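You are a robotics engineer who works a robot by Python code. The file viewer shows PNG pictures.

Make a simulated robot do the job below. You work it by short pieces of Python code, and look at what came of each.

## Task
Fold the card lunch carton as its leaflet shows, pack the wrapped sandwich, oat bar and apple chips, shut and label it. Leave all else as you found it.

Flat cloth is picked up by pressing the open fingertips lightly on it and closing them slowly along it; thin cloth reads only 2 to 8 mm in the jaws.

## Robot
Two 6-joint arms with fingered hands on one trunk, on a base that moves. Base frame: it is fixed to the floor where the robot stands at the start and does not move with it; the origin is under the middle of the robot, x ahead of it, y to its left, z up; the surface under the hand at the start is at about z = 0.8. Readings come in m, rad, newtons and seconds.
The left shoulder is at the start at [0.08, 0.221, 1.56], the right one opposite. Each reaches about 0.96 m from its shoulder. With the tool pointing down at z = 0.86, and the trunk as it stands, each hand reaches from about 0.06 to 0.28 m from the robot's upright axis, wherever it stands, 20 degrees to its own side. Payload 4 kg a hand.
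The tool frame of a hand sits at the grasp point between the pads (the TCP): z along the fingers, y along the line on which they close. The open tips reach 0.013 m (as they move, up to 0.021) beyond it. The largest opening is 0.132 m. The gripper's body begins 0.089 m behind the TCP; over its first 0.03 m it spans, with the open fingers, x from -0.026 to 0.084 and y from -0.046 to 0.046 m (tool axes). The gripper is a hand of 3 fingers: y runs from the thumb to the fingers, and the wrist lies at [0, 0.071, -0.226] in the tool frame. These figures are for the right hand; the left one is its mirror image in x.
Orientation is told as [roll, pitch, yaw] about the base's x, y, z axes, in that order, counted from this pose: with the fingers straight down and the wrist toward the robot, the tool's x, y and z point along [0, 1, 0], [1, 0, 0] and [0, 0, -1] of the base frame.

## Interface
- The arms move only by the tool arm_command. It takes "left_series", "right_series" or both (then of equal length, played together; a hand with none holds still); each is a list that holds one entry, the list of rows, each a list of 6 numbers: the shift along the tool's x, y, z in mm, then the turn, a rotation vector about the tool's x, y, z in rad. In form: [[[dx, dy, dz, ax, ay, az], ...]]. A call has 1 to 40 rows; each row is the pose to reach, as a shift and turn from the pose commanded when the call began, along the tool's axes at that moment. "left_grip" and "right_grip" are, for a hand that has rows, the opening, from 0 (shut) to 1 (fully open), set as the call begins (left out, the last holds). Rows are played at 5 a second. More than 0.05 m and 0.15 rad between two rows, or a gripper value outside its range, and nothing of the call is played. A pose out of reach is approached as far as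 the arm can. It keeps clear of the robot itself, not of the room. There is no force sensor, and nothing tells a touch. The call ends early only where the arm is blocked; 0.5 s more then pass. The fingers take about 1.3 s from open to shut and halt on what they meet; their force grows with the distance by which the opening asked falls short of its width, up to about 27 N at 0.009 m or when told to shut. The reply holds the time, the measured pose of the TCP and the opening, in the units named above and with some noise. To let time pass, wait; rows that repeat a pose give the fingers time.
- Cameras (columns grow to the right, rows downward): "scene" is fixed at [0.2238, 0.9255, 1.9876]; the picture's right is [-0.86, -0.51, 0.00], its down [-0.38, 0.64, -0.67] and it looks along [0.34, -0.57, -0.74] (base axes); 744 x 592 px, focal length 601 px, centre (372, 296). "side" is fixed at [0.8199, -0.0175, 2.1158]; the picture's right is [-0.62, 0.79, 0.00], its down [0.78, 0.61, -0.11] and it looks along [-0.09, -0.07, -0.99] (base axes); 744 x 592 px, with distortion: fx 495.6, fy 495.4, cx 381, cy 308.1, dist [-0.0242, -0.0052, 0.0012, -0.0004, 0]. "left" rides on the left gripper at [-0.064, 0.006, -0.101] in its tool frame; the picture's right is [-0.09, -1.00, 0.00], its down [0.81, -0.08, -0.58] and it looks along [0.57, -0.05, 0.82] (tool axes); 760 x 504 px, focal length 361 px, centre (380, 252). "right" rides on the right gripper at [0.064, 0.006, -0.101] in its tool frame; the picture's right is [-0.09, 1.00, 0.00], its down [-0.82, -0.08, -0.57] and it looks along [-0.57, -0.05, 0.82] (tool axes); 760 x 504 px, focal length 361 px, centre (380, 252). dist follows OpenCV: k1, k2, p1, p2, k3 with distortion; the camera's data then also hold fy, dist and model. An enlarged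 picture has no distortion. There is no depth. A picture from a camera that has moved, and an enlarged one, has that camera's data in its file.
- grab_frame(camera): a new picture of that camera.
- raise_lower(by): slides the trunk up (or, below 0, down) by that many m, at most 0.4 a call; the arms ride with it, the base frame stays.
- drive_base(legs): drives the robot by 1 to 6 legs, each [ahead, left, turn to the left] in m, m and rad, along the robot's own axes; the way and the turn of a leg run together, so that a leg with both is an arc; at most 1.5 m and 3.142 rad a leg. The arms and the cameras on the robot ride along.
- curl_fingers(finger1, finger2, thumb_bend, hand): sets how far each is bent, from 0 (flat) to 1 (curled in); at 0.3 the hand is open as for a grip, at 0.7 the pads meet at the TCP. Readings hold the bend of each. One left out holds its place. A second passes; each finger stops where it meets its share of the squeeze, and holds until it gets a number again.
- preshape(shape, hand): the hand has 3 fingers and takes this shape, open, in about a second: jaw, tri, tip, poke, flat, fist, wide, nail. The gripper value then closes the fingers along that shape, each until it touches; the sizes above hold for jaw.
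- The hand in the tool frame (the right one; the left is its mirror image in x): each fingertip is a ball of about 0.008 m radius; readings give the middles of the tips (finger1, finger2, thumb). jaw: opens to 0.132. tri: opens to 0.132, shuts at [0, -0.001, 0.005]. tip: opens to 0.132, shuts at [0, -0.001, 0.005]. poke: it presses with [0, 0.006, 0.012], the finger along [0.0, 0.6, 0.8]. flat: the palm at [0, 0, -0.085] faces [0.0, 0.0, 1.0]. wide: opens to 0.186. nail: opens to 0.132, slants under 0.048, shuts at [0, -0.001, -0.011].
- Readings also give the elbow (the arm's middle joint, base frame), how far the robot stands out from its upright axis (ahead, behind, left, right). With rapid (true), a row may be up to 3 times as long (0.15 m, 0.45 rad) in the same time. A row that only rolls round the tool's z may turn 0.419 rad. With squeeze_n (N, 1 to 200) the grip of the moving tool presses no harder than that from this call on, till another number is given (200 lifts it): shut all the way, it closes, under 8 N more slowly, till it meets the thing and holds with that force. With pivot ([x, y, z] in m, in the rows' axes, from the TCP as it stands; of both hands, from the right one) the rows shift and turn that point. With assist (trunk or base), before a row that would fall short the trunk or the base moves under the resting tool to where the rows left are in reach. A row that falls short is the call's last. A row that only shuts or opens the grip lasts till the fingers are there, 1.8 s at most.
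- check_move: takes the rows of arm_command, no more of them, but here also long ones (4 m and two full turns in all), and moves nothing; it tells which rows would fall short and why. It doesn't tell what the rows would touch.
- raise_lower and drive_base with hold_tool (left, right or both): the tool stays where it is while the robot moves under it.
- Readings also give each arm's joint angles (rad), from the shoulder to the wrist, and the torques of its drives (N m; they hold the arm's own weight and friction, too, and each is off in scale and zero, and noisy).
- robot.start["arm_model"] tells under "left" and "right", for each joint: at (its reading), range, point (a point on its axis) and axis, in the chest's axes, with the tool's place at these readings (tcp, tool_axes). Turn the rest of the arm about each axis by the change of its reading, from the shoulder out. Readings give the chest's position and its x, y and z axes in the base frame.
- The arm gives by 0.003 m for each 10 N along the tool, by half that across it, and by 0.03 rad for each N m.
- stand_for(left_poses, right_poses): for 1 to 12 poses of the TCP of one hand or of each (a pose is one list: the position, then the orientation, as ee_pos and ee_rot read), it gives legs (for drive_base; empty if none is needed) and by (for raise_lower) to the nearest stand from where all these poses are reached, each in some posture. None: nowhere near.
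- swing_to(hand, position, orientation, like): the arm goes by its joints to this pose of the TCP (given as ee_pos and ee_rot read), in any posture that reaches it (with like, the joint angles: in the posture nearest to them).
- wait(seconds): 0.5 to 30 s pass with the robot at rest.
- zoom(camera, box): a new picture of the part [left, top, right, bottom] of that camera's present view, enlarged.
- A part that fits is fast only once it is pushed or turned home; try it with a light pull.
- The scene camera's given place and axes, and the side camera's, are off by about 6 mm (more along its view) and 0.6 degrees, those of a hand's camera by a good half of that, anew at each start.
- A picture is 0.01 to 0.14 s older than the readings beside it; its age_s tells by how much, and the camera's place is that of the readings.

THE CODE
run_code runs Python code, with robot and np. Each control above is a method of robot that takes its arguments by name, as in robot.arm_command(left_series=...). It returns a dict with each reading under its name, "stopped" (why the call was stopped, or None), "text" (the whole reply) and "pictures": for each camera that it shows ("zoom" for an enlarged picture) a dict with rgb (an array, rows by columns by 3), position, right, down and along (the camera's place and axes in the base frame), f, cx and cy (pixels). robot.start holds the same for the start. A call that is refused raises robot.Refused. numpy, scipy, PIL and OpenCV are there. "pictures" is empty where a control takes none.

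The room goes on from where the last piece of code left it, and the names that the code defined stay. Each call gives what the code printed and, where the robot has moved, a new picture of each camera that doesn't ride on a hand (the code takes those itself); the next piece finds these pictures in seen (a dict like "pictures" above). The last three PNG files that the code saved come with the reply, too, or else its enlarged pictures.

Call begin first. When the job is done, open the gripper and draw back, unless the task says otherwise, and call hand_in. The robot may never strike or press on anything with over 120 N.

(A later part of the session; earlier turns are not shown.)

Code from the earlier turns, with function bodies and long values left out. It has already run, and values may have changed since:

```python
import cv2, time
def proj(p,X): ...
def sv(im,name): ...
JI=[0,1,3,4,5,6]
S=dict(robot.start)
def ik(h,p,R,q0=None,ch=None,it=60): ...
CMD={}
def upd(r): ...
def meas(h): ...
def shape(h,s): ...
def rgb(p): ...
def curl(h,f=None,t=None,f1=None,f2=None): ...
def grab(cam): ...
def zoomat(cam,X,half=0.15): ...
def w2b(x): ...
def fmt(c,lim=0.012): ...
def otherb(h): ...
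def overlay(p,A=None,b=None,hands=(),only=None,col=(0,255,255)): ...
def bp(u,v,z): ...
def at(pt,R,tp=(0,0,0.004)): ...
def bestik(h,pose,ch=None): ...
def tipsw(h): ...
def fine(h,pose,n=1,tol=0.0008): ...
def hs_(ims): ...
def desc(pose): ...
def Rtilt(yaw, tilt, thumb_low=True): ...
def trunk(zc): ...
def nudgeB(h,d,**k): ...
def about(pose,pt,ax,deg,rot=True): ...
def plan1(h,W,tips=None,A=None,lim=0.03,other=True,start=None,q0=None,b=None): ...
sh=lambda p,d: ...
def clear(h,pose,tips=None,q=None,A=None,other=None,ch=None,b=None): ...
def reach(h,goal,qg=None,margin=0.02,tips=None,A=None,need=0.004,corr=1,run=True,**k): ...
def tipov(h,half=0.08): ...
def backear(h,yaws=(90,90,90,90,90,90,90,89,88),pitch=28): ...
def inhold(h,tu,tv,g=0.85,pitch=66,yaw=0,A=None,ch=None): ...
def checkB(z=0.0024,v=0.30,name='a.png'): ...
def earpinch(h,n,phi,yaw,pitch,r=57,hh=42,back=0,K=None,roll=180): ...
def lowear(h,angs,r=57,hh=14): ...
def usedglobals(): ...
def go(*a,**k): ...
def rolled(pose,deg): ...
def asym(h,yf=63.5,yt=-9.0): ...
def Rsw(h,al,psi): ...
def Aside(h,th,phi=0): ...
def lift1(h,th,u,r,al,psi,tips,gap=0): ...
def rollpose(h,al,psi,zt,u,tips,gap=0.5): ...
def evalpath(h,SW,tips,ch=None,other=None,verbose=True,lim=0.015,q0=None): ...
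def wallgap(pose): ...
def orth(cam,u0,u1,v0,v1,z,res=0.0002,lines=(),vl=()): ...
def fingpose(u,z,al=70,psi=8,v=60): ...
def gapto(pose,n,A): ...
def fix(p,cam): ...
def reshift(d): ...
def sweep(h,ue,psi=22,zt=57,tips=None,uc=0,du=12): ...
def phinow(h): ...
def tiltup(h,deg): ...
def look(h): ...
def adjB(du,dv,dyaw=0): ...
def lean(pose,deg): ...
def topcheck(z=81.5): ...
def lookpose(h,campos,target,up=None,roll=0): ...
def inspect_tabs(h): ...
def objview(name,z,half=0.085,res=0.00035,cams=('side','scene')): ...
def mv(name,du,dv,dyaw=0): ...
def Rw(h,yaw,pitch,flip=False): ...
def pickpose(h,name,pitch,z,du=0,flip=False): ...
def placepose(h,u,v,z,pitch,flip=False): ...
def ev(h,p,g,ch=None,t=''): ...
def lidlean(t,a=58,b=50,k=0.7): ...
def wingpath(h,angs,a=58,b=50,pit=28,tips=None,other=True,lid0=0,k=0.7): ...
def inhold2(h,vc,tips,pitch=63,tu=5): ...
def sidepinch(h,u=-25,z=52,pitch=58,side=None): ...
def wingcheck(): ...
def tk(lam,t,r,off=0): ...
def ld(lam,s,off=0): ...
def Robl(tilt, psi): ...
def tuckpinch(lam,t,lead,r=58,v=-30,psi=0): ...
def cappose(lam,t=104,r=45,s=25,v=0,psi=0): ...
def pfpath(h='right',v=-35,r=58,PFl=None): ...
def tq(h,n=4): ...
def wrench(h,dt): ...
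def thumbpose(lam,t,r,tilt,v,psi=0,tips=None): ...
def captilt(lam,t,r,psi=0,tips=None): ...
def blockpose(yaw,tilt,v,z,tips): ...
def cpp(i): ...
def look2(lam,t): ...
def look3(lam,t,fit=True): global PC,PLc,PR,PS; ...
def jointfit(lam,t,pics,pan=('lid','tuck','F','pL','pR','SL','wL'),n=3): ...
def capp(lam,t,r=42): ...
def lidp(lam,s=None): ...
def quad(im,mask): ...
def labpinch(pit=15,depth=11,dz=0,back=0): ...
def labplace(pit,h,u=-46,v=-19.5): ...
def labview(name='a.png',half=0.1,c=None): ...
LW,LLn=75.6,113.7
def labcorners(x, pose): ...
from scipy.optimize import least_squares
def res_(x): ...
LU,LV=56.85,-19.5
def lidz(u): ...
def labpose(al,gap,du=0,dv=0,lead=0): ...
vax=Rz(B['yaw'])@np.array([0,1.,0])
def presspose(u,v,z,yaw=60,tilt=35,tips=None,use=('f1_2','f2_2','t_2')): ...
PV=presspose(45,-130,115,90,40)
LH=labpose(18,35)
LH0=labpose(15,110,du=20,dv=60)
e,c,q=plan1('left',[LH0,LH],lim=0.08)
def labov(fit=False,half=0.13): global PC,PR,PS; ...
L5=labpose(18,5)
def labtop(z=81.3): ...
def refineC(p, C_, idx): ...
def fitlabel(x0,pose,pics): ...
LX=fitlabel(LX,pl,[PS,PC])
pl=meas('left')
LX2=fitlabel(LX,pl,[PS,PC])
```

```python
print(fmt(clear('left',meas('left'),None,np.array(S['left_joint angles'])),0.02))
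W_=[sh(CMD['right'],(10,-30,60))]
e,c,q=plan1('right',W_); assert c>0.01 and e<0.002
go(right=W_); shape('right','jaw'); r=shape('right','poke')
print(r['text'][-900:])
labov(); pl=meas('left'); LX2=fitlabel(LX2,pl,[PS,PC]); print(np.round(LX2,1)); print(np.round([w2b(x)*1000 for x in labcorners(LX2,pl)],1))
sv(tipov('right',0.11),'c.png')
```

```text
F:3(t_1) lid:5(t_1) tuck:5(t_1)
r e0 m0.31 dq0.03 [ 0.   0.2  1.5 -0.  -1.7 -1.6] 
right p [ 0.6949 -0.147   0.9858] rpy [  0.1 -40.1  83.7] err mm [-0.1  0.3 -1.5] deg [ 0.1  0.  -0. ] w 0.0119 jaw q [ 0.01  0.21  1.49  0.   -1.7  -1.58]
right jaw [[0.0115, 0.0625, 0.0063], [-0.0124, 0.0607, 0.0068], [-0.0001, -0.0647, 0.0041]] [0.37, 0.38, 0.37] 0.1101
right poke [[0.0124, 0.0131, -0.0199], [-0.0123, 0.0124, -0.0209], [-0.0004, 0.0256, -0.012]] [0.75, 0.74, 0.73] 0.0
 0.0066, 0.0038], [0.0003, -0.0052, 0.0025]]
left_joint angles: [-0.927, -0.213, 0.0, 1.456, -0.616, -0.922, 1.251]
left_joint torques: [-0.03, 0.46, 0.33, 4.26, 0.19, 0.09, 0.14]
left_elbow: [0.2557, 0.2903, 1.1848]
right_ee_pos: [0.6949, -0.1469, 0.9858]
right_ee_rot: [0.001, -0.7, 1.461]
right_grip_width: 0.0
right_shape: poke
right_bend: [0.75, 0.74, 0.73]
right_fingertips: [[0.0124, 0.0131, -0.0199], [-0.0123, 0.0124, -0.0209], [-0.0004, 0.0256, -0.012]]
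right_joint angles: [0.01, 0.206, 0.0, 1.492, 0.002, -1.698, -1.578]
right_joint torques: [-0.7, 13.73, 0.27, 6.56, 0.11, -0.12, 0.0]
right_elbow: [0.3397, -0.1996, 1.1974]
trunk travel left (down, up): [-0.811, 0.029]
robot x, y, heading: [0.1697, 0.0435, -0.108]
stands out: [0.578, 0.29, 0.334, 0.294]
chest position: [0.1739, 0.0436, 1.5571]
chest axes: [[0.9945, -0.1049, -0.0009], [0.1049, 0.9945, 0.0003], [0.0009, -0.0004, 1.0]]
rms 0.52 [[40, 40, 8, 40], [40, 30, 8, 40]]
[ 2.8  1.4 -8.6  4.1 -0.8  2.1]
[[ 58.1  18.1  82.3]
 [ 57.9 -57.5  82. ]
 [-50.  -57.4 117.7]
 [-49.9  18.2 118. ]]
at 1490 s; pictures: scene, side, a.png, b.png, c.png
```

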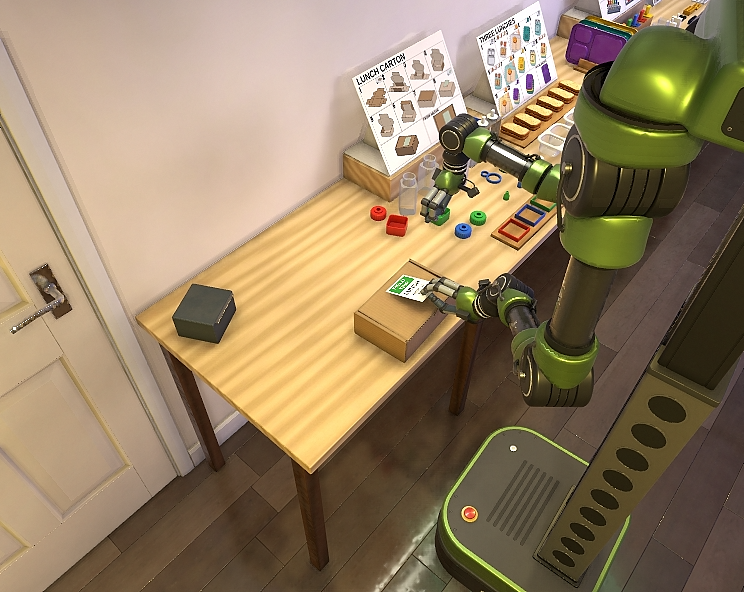

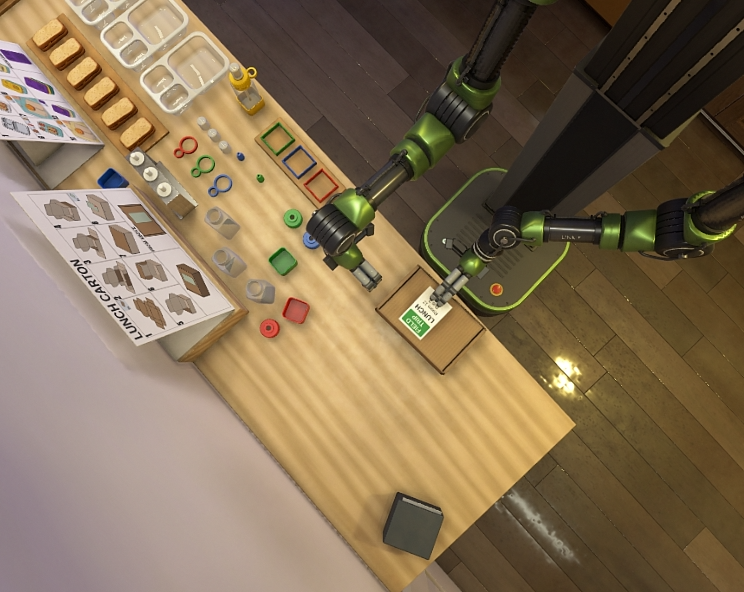

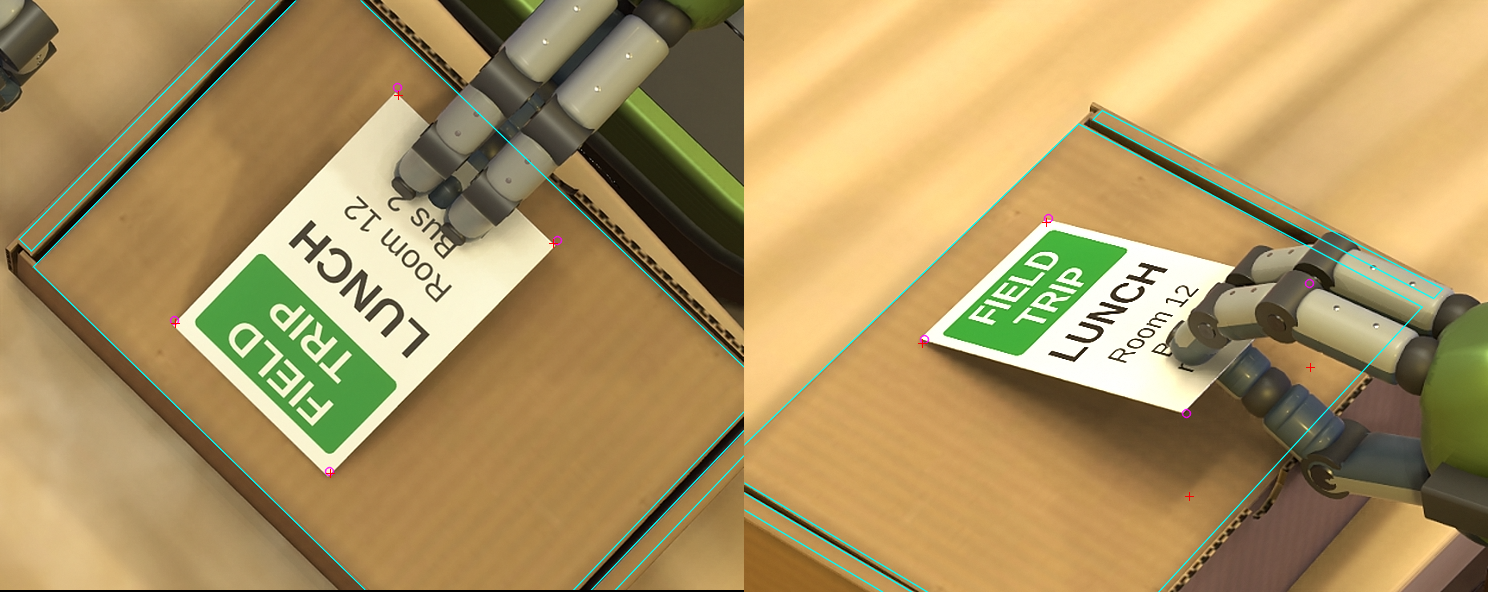

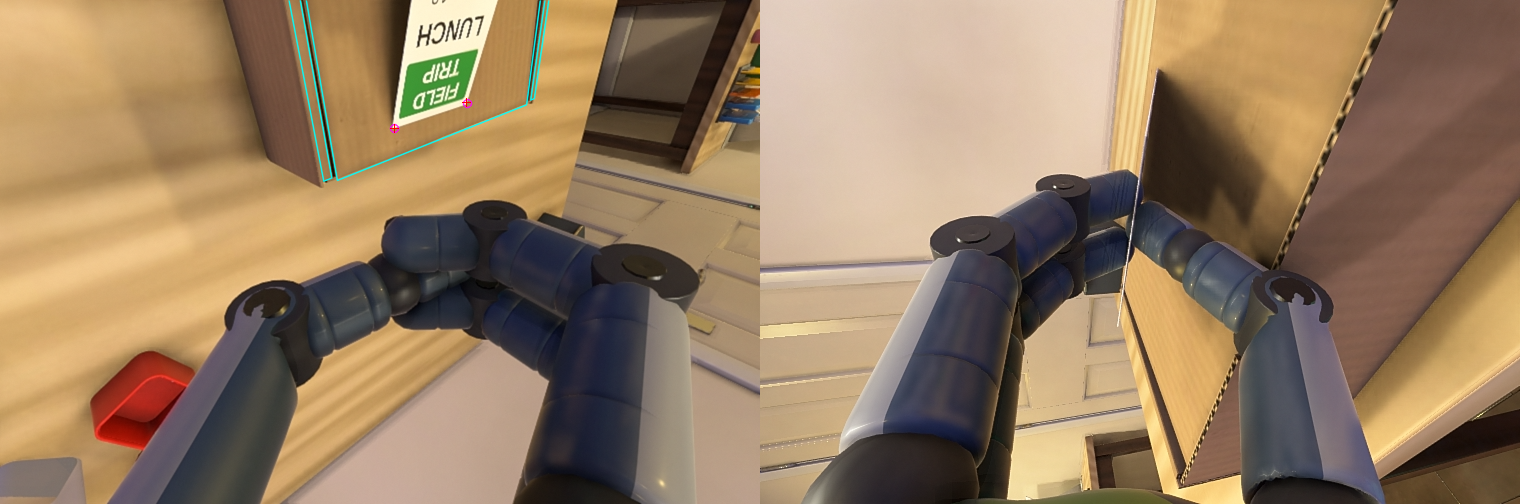

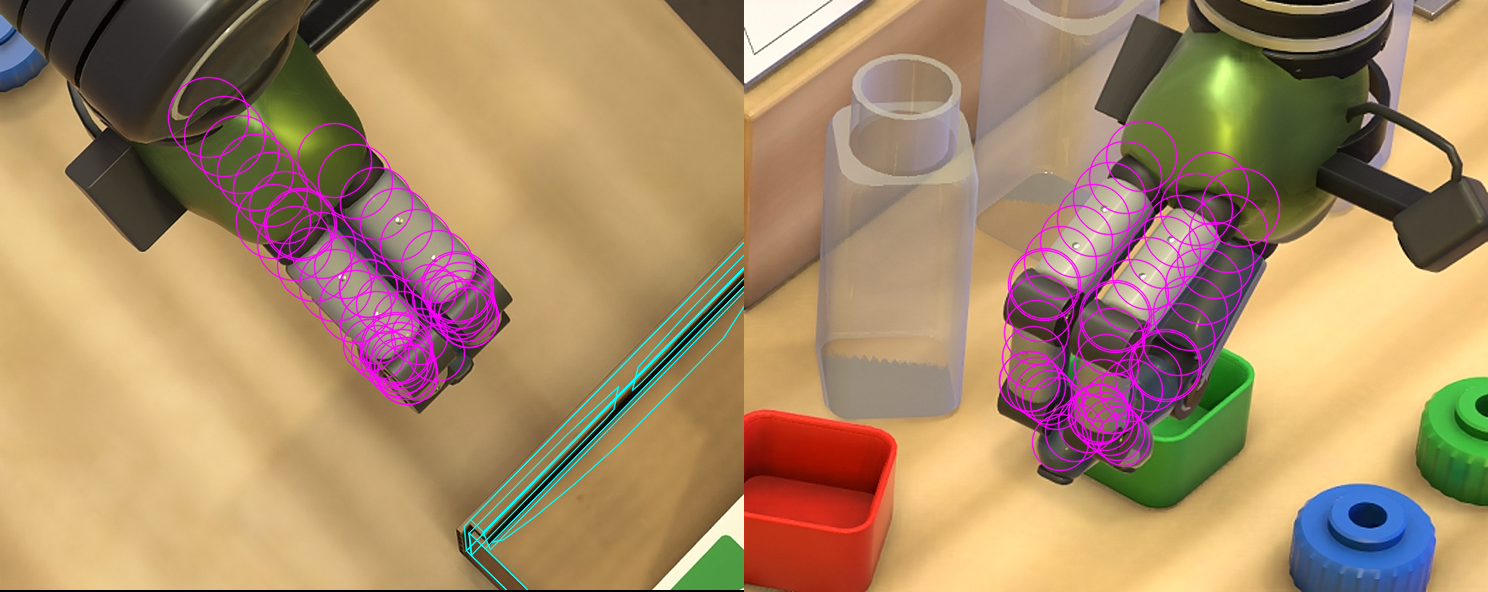

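```python
LX=LX2
shape('right','jaw'); upd(robot.wait(seconds=1)); print(S['right_fingertips'],S['right_bend'])
curl('right',f1=0.14,f2=0.42,t=0.25); upd(robot.wait(seconds=0.5))
TP=S['right_fingertips']; print(TP)
def pinpose(u,v,z,tilt=25,yaw=90): return at(bp(u,v,z+8),Rtilt(yaw,tilt),TP[1])
for tilt in(18,25):
    pr=pinpose(53,LV-3,81.5,tilt); q,e,m=bestik('right',pr); print(tilt,'e%.0f m%.2f'%(e*1000,m),np.round(q[JI],1),fmt(clear('right',pr,TP,q,None,otherb('right')),0.05),np.round([w2b(pr[0]+pr[1]@np.array(t))*1000 for t in TP]))
sv(tipov('right',0.11),'c.png')
```

```text
right jaw [[0.0124, 0.0681, 0.0057], [-0.0123, 0.0716, 0.006], [0.0001, -0.0665, 0.0067]] [0.33, 0.31, 0.3] 0.13
[[0.0124, 0.0735, 0.0063], [-0.0116, 0.0742, 0.005], [-0.0005, -0.0753, 0.0039]] [0.3, 0.3, 0.27]
right curl [[0.0121, 0.0902, -0.003], [-0.0118, 0.0536, 0.0054], [0.0002, -0.0804, 0.0007]] [0.14, 0.42, 0.29] 0.1564 None
[[0.0121, 0.0902, -0.003], [-0.0118, 0.0536, 0.0054], [0.0002, -0.0804, 0.0007]]
18 e0 m0.47 [-0.4  0.3  1.1 -0.4 -1.5 -1.2] lid:1(f2_2) K:17(f2_2) SR:21(t_1) pR:21(t_1) eKR:24(t_1) iR:27(t_1) wR:31(t_1) oat:42(f2_2) table:44(t_2) eFR:48(t_2) other:49(f1_1) [[  29.   10.  109.]
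 [  53.  -22.   90.]
 [  41. -151.   53.]]
25 e0 m0.54 [-0.3  0.3  1.1 -0.3 -1.5 -1.2] lid:1(f2_2) K:17(f2_2) SR:18(t_2) pR:19(t_1) eKR:21(t_2) iR:24(t_2) table:29(t_2) wR:29(t_1) base:36(t_2) oat:42(f2_2) eFR:46(t_2) other:49(f1_2) [[  29.    7.  113.]
 [  53.  -22.   90.]
 [  41. -146.   37.]]
at 1494 s; pictures: scene, side, c.png
```

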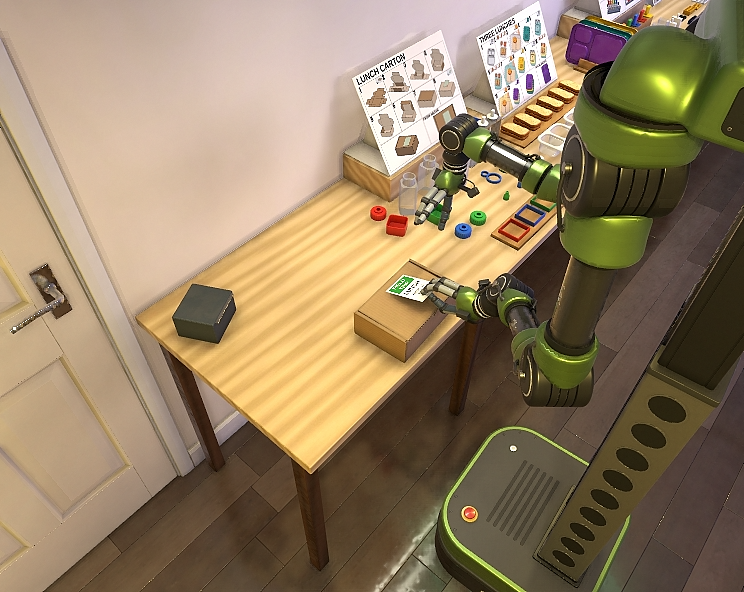

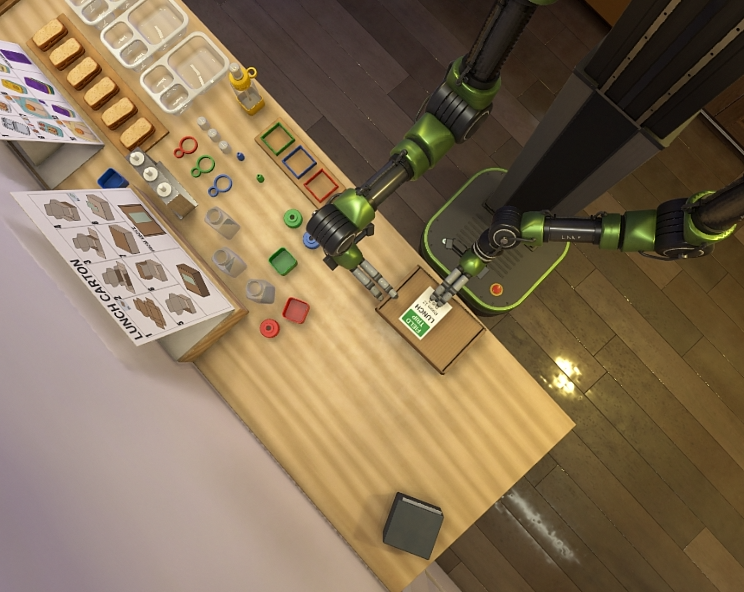

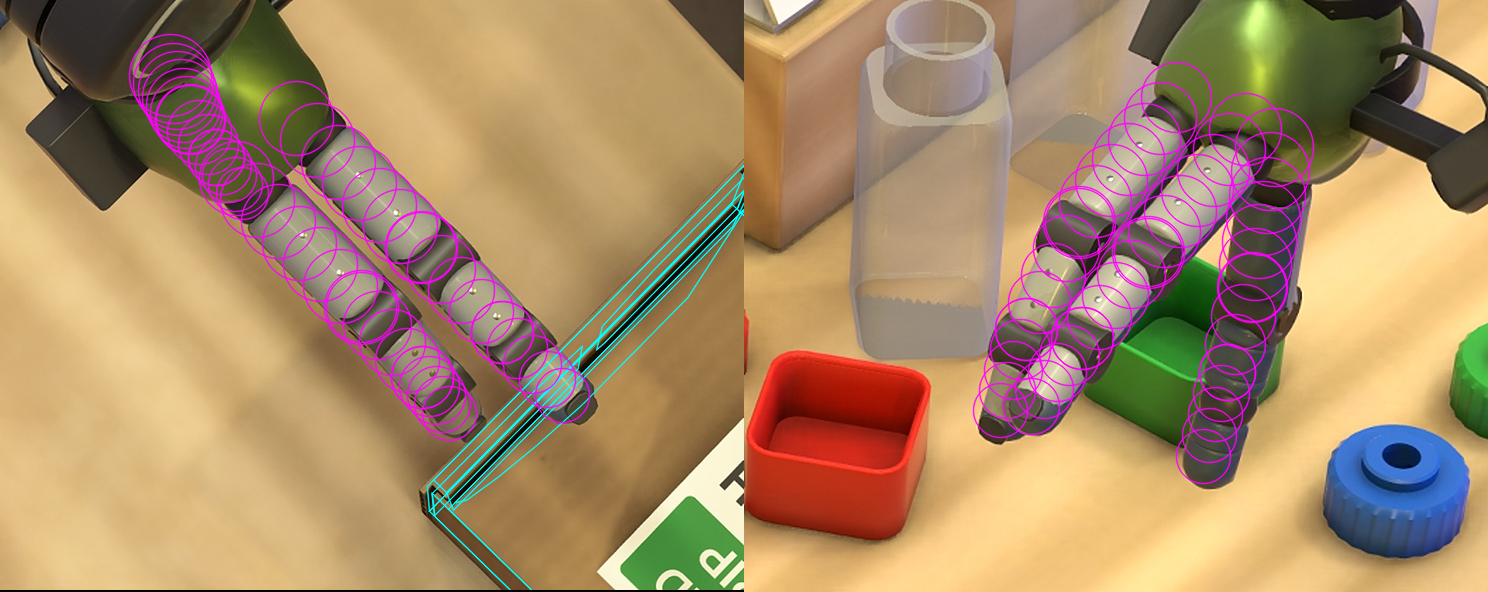

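```python
pl=meas('left'); CMD['left']=pl
go(left=sh(about(pl,pl[0]+pl[1]@np.array([0,0,0.004]),vax,1.2),(-0.8,0,0)),step=0.002)
PPn=pinpose(52,LV-2,81.5,22); W_=[sh(PPn,(0,-10,45)),sh(PPn,(0,0,9))]
e,c,q=plan1('right',W_,TP); assert e<0.002 and c>0.004
go(right=W_,step=0.012); fine('right',W_[1])
labov(half=0.1); pl=meas('left'); LX2=fitlabel(LX,pl,[PS,PC]); print(np.round(LX2,1)); print(np.round([w2b(x)*1000 for x in labcorners(LX2,pl)],1))
print(np.round(w2b(tipsw('right')[1])*1000,1))
sv(tipov('right',0.11),'c.png')
```

```text
left p [0.6155 0.0015 0.912 ] rpy [ -6.1 -74.7   0.6] err mm [ 2.5  0.3 -2.6] deg [-0.1 -0.1 -0.4] w 0.0 jaw q [-0.92 -0.21  1.47 -0.59 -0.93  1.23]
r e0 m0.32 dq0.04 [-0.3  0.3  1.1 -0.3 -1.5 -1.2] lid:10(f2_2) SR:19(t_1) pR:19(t_1) eKR:22(t_2) K:22(f2_2) iR:25(t_1) wR:30(t_1)
right p [ 0.6881 -0.0566  0.8836] rpy [ -0.1 -22.3  83.8] err mm [-1.7  1.8  0.2] deg [ 0.3 -0.1 -0. ] w 0.1564 fingers q [-0.34  0.27  1.15 -0.29 -1.53 -1.2 ]
right p [ 0.691  -0.0594  0.8835] rpy [ -0.1 -22.3  83.8] err mm [ 1.2 -1.   0.1] deg [ 0.3 -0.1 -0. ] w 0.1564 fingers q [-0.33  0.27  1.15 -0.29 -1.53 -1.21]
rms 0.80 [[14, 5, 0, 35], [18, 25, 11, 24]]
[  2.1   2.5 -10.6   2.7  -0.6   2. ]
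[[ 58.3  18.2  82.5]
 [ 58.3 -57.4  82.4]
 [-50.  -57.4 117. ]
 [-50.   18.2 117.2]]
[ 53.3 -22.4  98.8]
at 1499 s; pictures: scene, side, a.png, b.png, c.png
```

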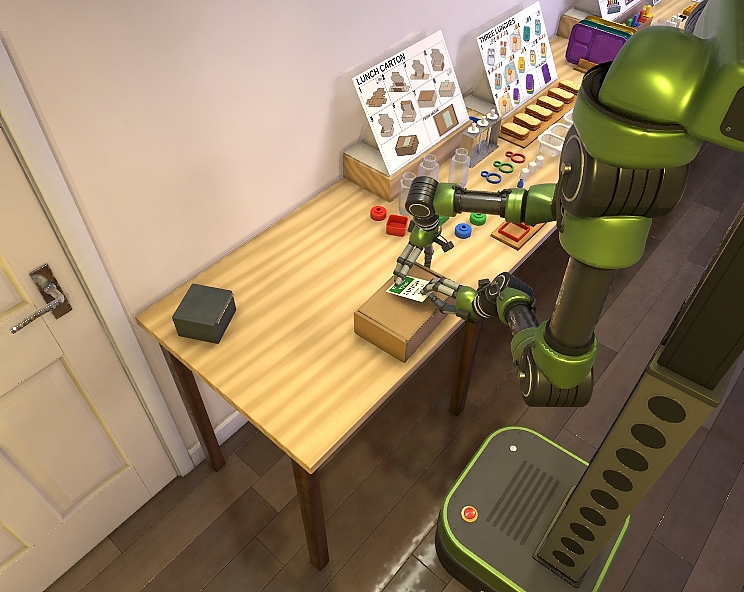

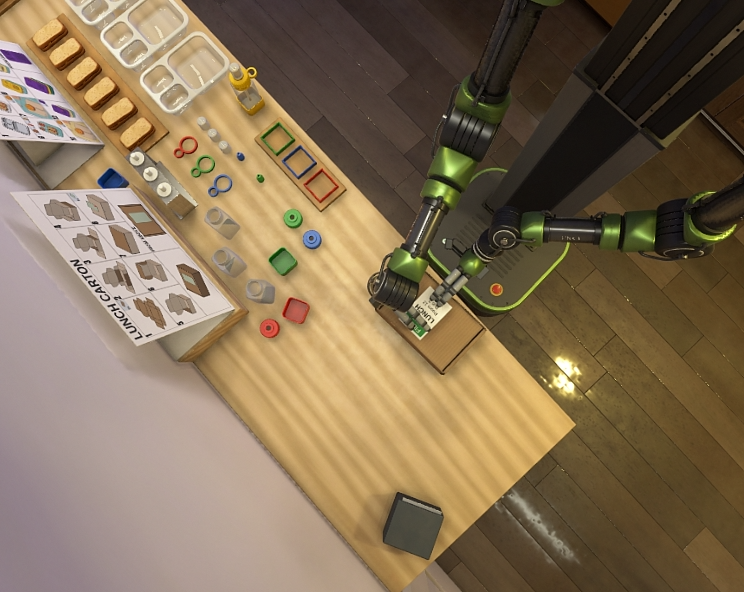

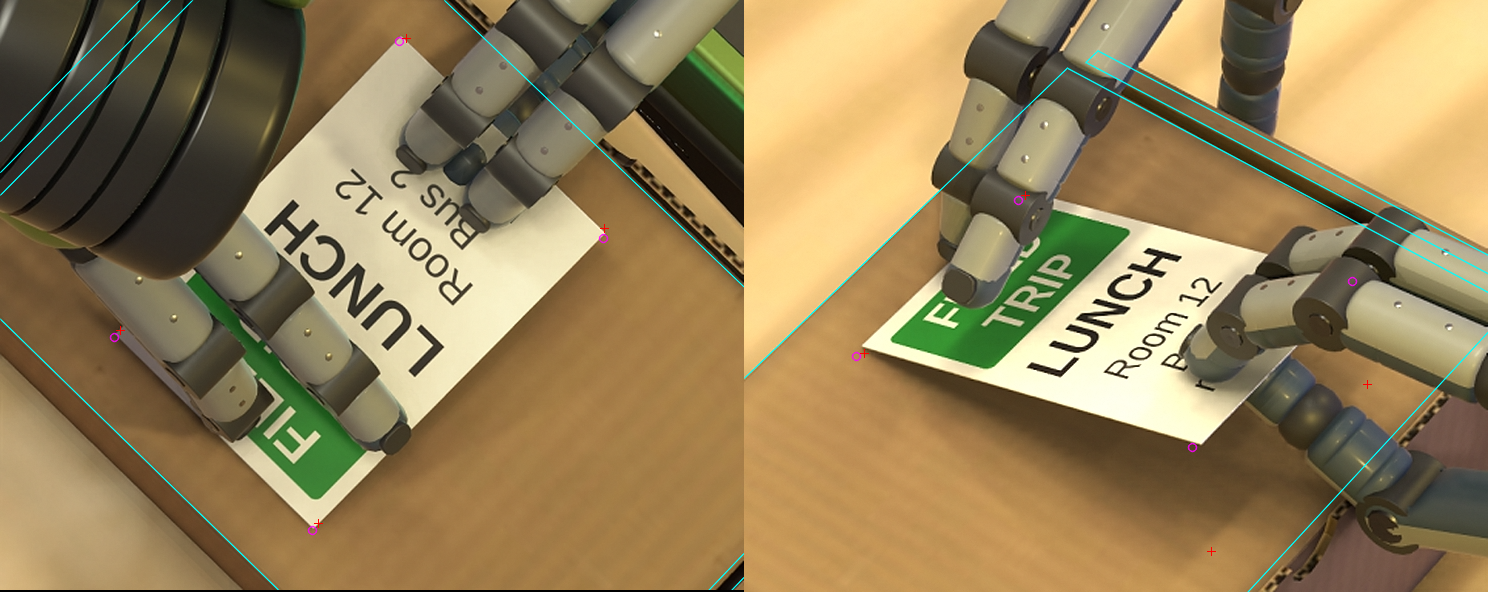

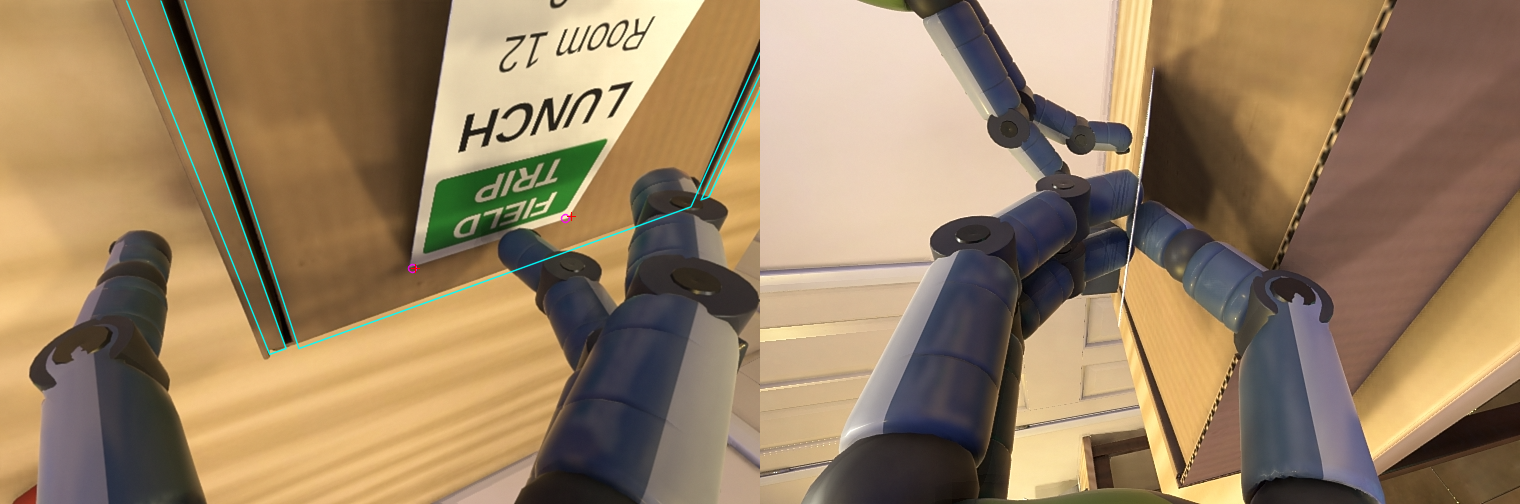

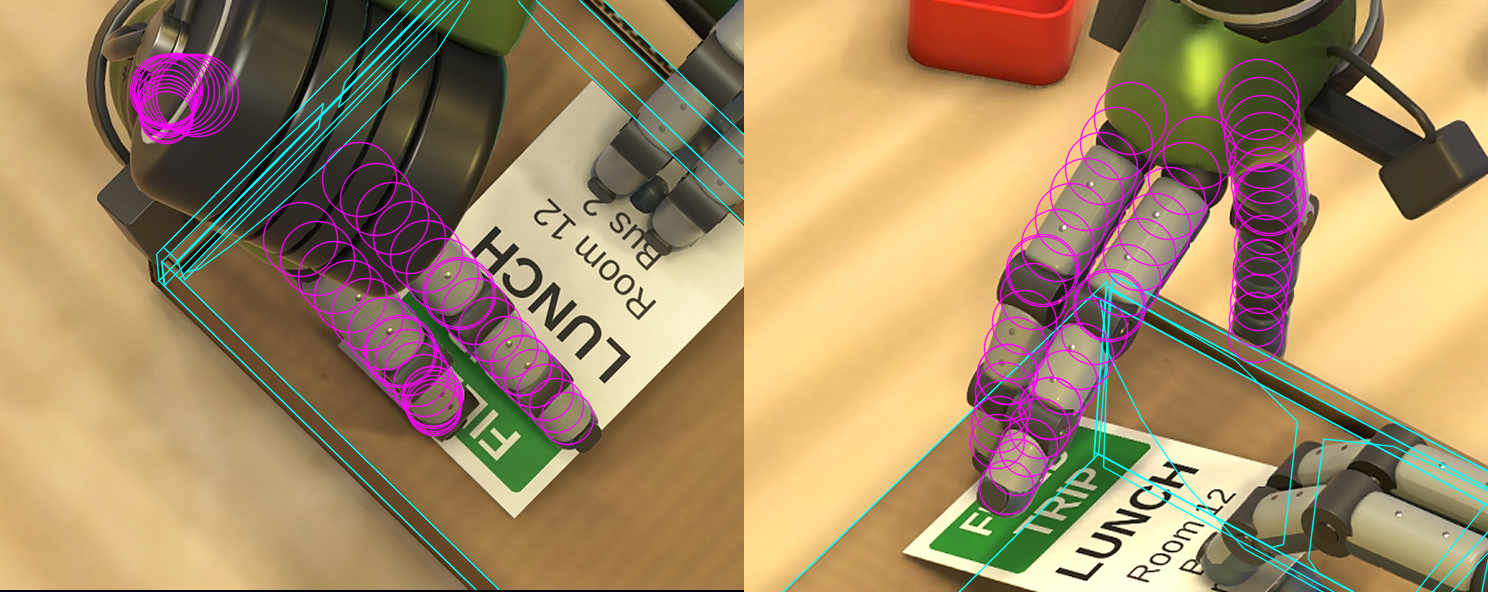

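```python
tqa=tq('right',2)
nudgeB('right',[-1.5,0,-4]); nudgeB('right',[0,0,-4])
tqb=tq('right',2); print(wrench('right',tqb-tqa),np.round(w2b(tipsw('right')[1])*1000,1),S['right_fingertips'])
labov(half=0.1)
z1=robot.zoom(camera='right',box=[400,180,600,312])['pictures']['zoom']; sv(hs_([rgb(z1),rgb(zoomat('scene',bp(50,LV,84),0.045))]),'c.png')
```

```text
right p [ 0.691  -0.0591  0.8792] rpy [  0.  -22.3  83.8] err mm [ 2.7 -0.9 -0.2] deg [ 0.3 -0.   0. ] w 0.1564 fingers q [-0.33  0.27  1.14 -0.29 -1.52 -1.2 ]
right p [ 0.6899 -0.0595  0.8758] rpy [ -0.1 -22.1  83.8] err mm [ 1.6 -1.3  0.4] deg [ 0.  -0.1 -0. ] w 0.1564 fingers q [-0.33  0.28  1.12 -0.3  -1.51 -1.2 ]
(array([-1.3, -1. , -2.8]), array([-2.9, -1.4, -2. ]), array([-0.09, -0.62, -0.01])) [ 53.9 -21.7  93.3] [[0.0121, 0.0902, -0.003], [-0.0122, 0.054, 0.0042], [0.0002, -0.0804, 0.0007]]
at 1503 s; pictures: scene, side, a.png, b.png, c.png
```

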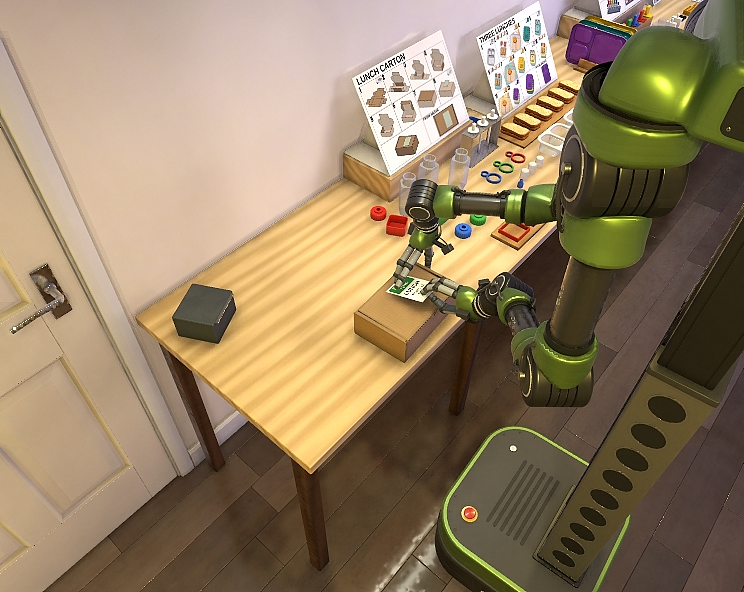

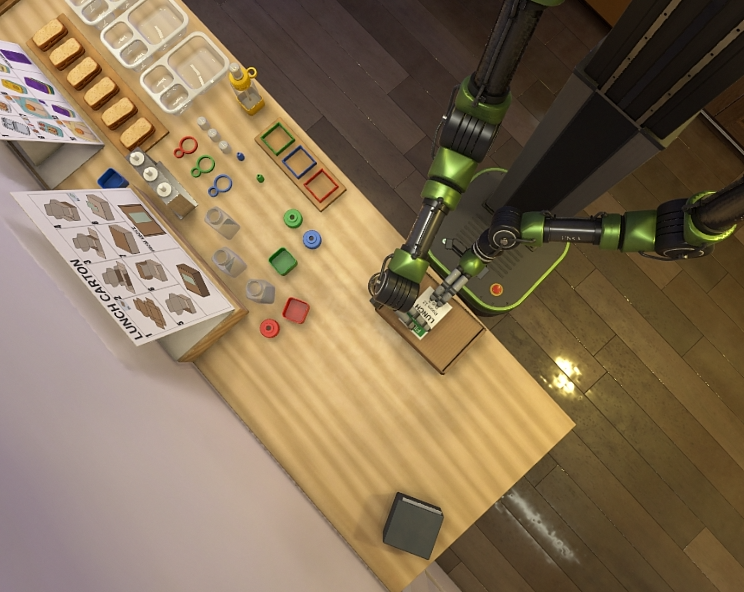

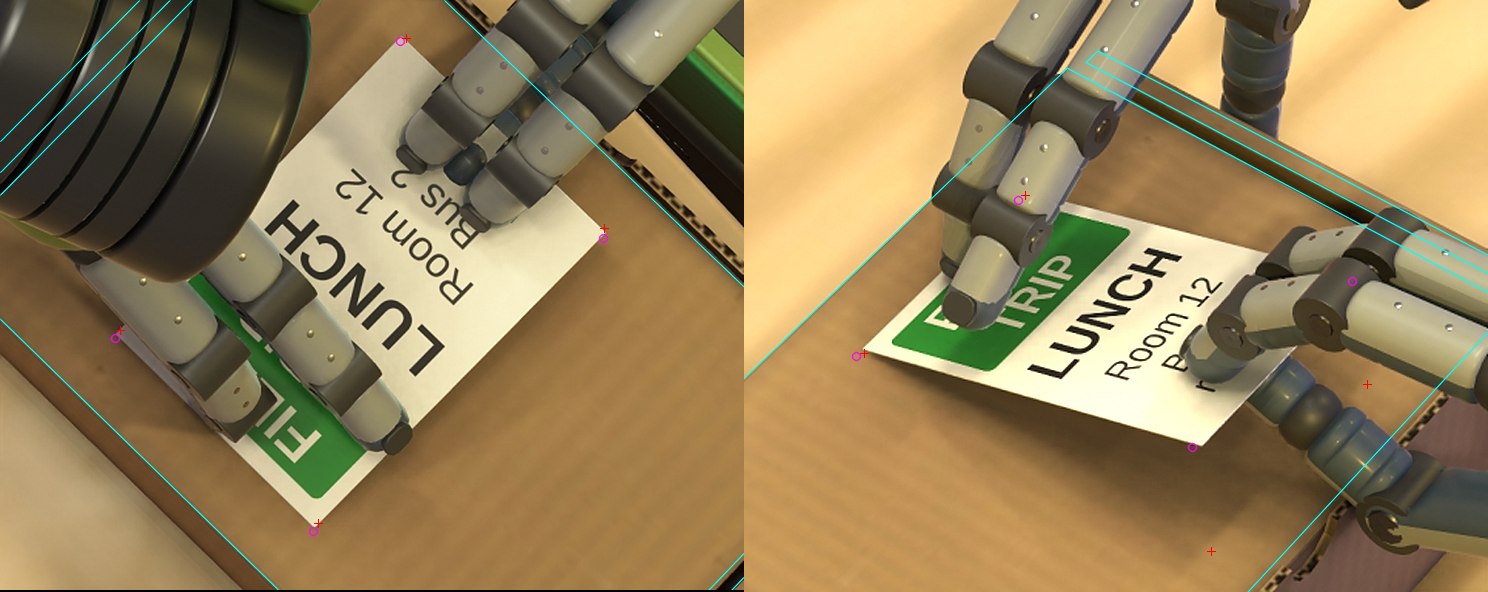

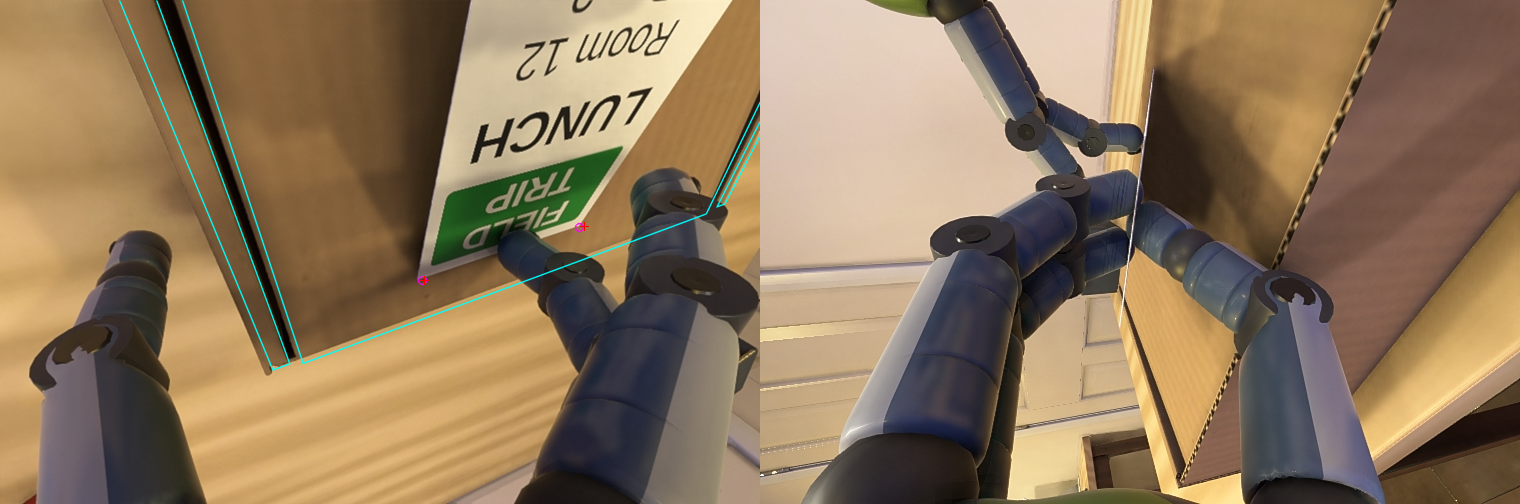

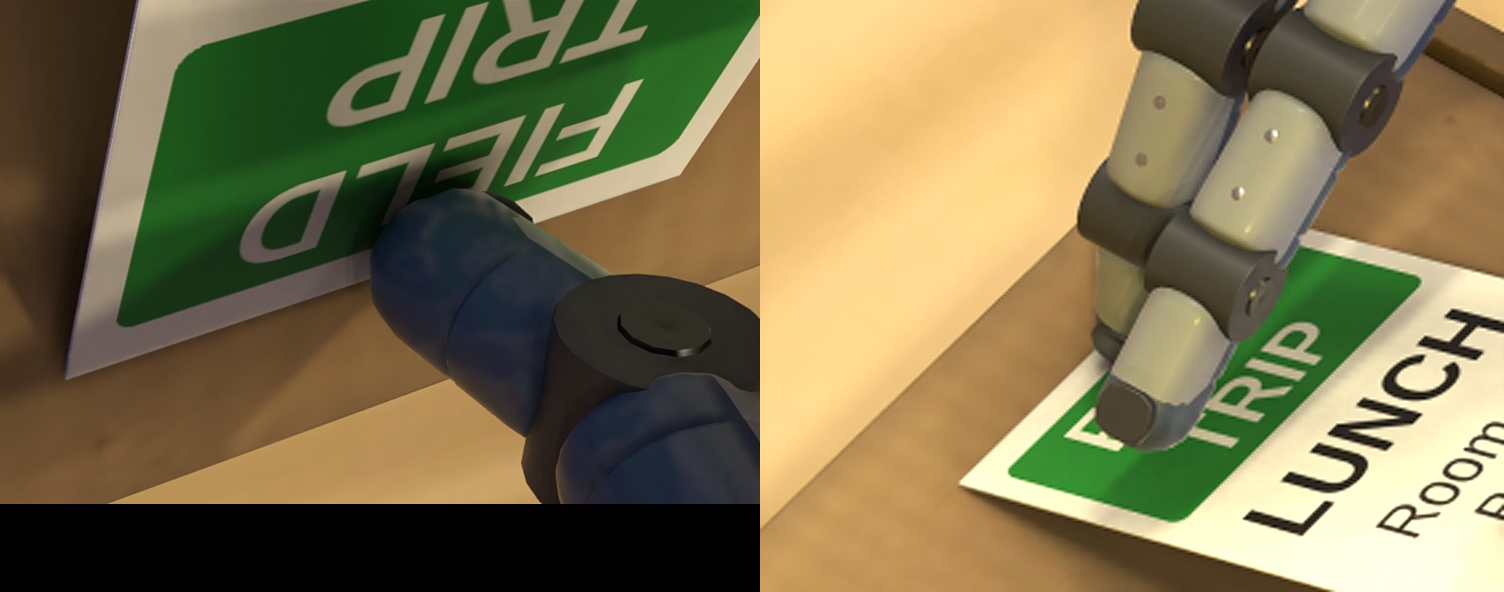

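```python
curl('left',f=0.58)
TL_=np.array(S['left_fingertips']); pl=CMD['left']; th=pl[0]+pl[1]@TL_[2]; thb=w2b(th)*1000; print(thb,np.round(w2b(tipsw('left')[2])*1000,1))
def thp(u,z,dp): 
    R=about(pl,th,vax,dp)[1]; return at(bp(u,thb[1],z),R,TL_[2])
WT=[thp(thb[0],thb[2],10),thp(thb[0]-1,thb[2]-4,20),thp(thb[0]-3,94,24),thp(-55,93,24),thp(-70,93,24),thp(-95,100,24)]
q=None
for w in WT:
    q,e,m=ik('left',*w,q); print('e%.0f m%.2f'%(e*1000,m),desc(w),fmt(clear('left',w,TL_.tolist(),q,None,otherb('left')),0.02))
labov(half=0.1)
```

```text
left curl [[-0.0124, 0.0271, 0.0069], [0.0115, 0.0275, 0.0052], [0.0004, -0.0056, 0.0035]] [0.58, 0.59, 0.71] 0.0207 None
[-40.7045008  -22.07447169 108.24705134] [-38.6 -21.7 106.8]
e0 m0.92 p[-41 -22 115] z[ 0.9   0.02 -0.43] y[0.43 0.03 0.9 ] F:11(t_1) tuck:13(t_1) lid:13(t_1)
e0 m0.76 p[-41 -22 111] z[ 0.82  0.02 -0.58] y[0.58 0.03 0.82] F:14(t_1) lid:15(t_2) tuck:15(t_1)
e0 m0.71 p[-43 -22 101] z[ 0.77  0.02 -0.63] y[0.63 0.03 0.77] lid:4(t_2) F:6(t_1) tuck:7(t_1)
e0 m0.72 p[-54 -22 100] z[ 0.77  0.02 -0.63] y[0.63 0.03 0.77] lid:3(t_2) F:4(t_2) tuck:5(t_2)
e0 m0.71 p[-69 -22 100] z[ 0.77  0.02 -0.63] y[0.63 0.03 0.77] F:3(t_2) lid:4(t_2) tuck:4(t_2)
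e0 m0.69 p[-94 -22 107] z[ 0.77  0.02 -0.63] y[0.63 0.03 0.77] F:17(t_2)
at 1504 s; pictures: scene, side, a.png, b.png
```

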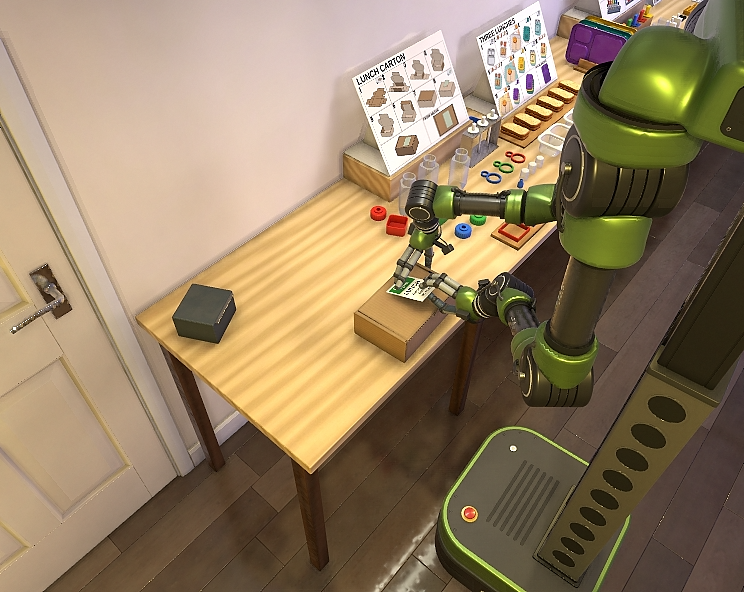

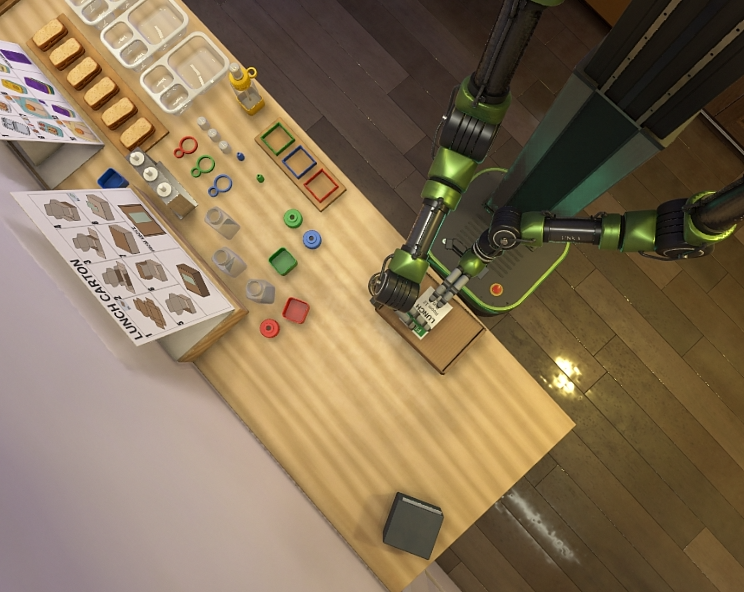

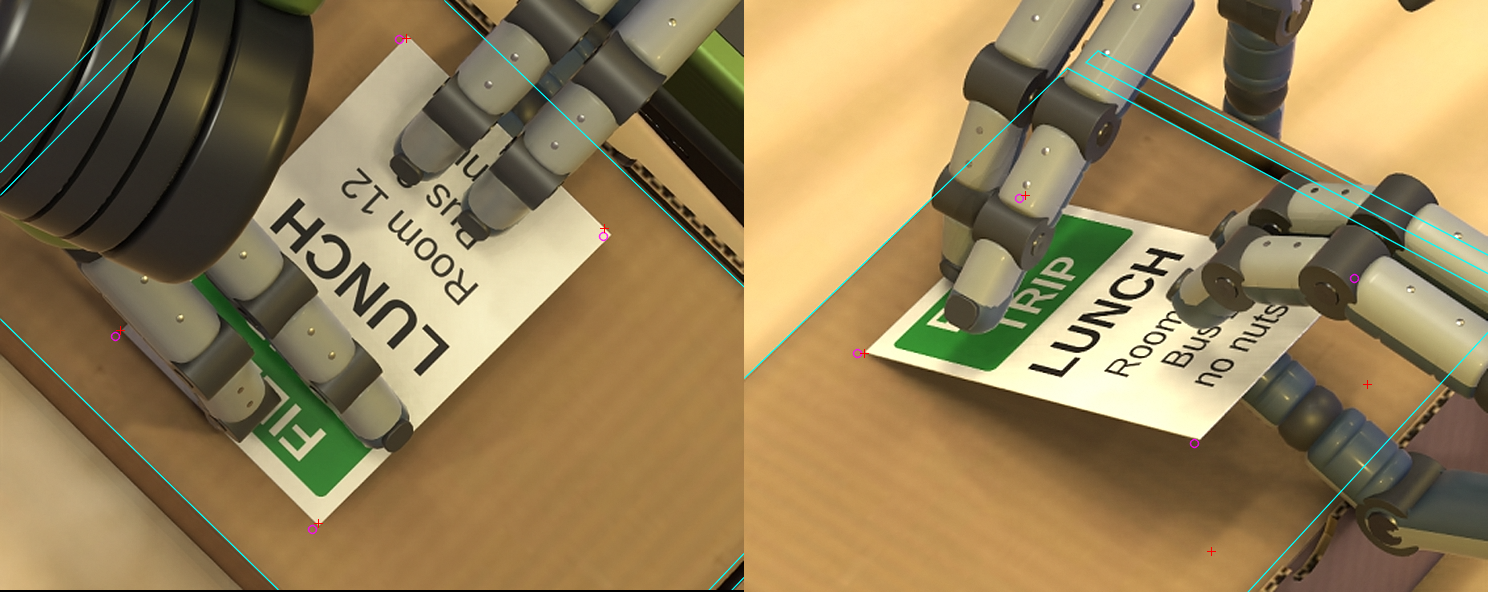

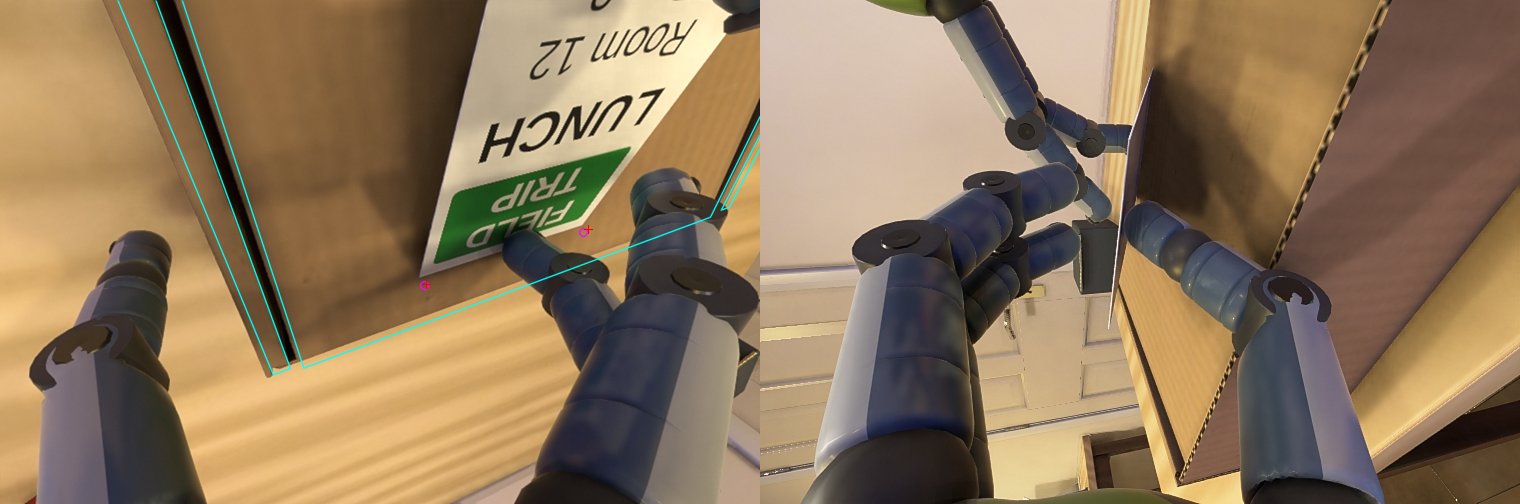

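```python
go(left=WT[:3],step=0.004,ang=0.05)
im0=rgb(grab('right'))
go(left=WT[3:],step=0.004)
upd(robot.wait(seconds=0.5))
labov(half=0.1); sv(hs_([im0,rgb(PR)]),'b.png'); labtop()
```

```text
left p [0.6153 0.0019 0.8973] rpy [ -1.3 -51.3  -3.5] err mm [ 2.5  0.7 -3.3] deg [ 0.  -0.6 -0.1] w 0.0218 fingers q [-0.75 -0.15  1.57 -0.13 -1.28  0.81]
left p [0.5643 0.0078 0.9025] rpy [ -1.3 -51.3  -3.5] err mm [ 2.5  1.  -4.1] deg [ 0.  -0.6 -0.1] w 0.0218 fingers q [-0.88 -0.24  1.67 -0.15 -1.3   0.94]
at 1511 s; pictures: scene, side, a.png, b.png, c.png
```

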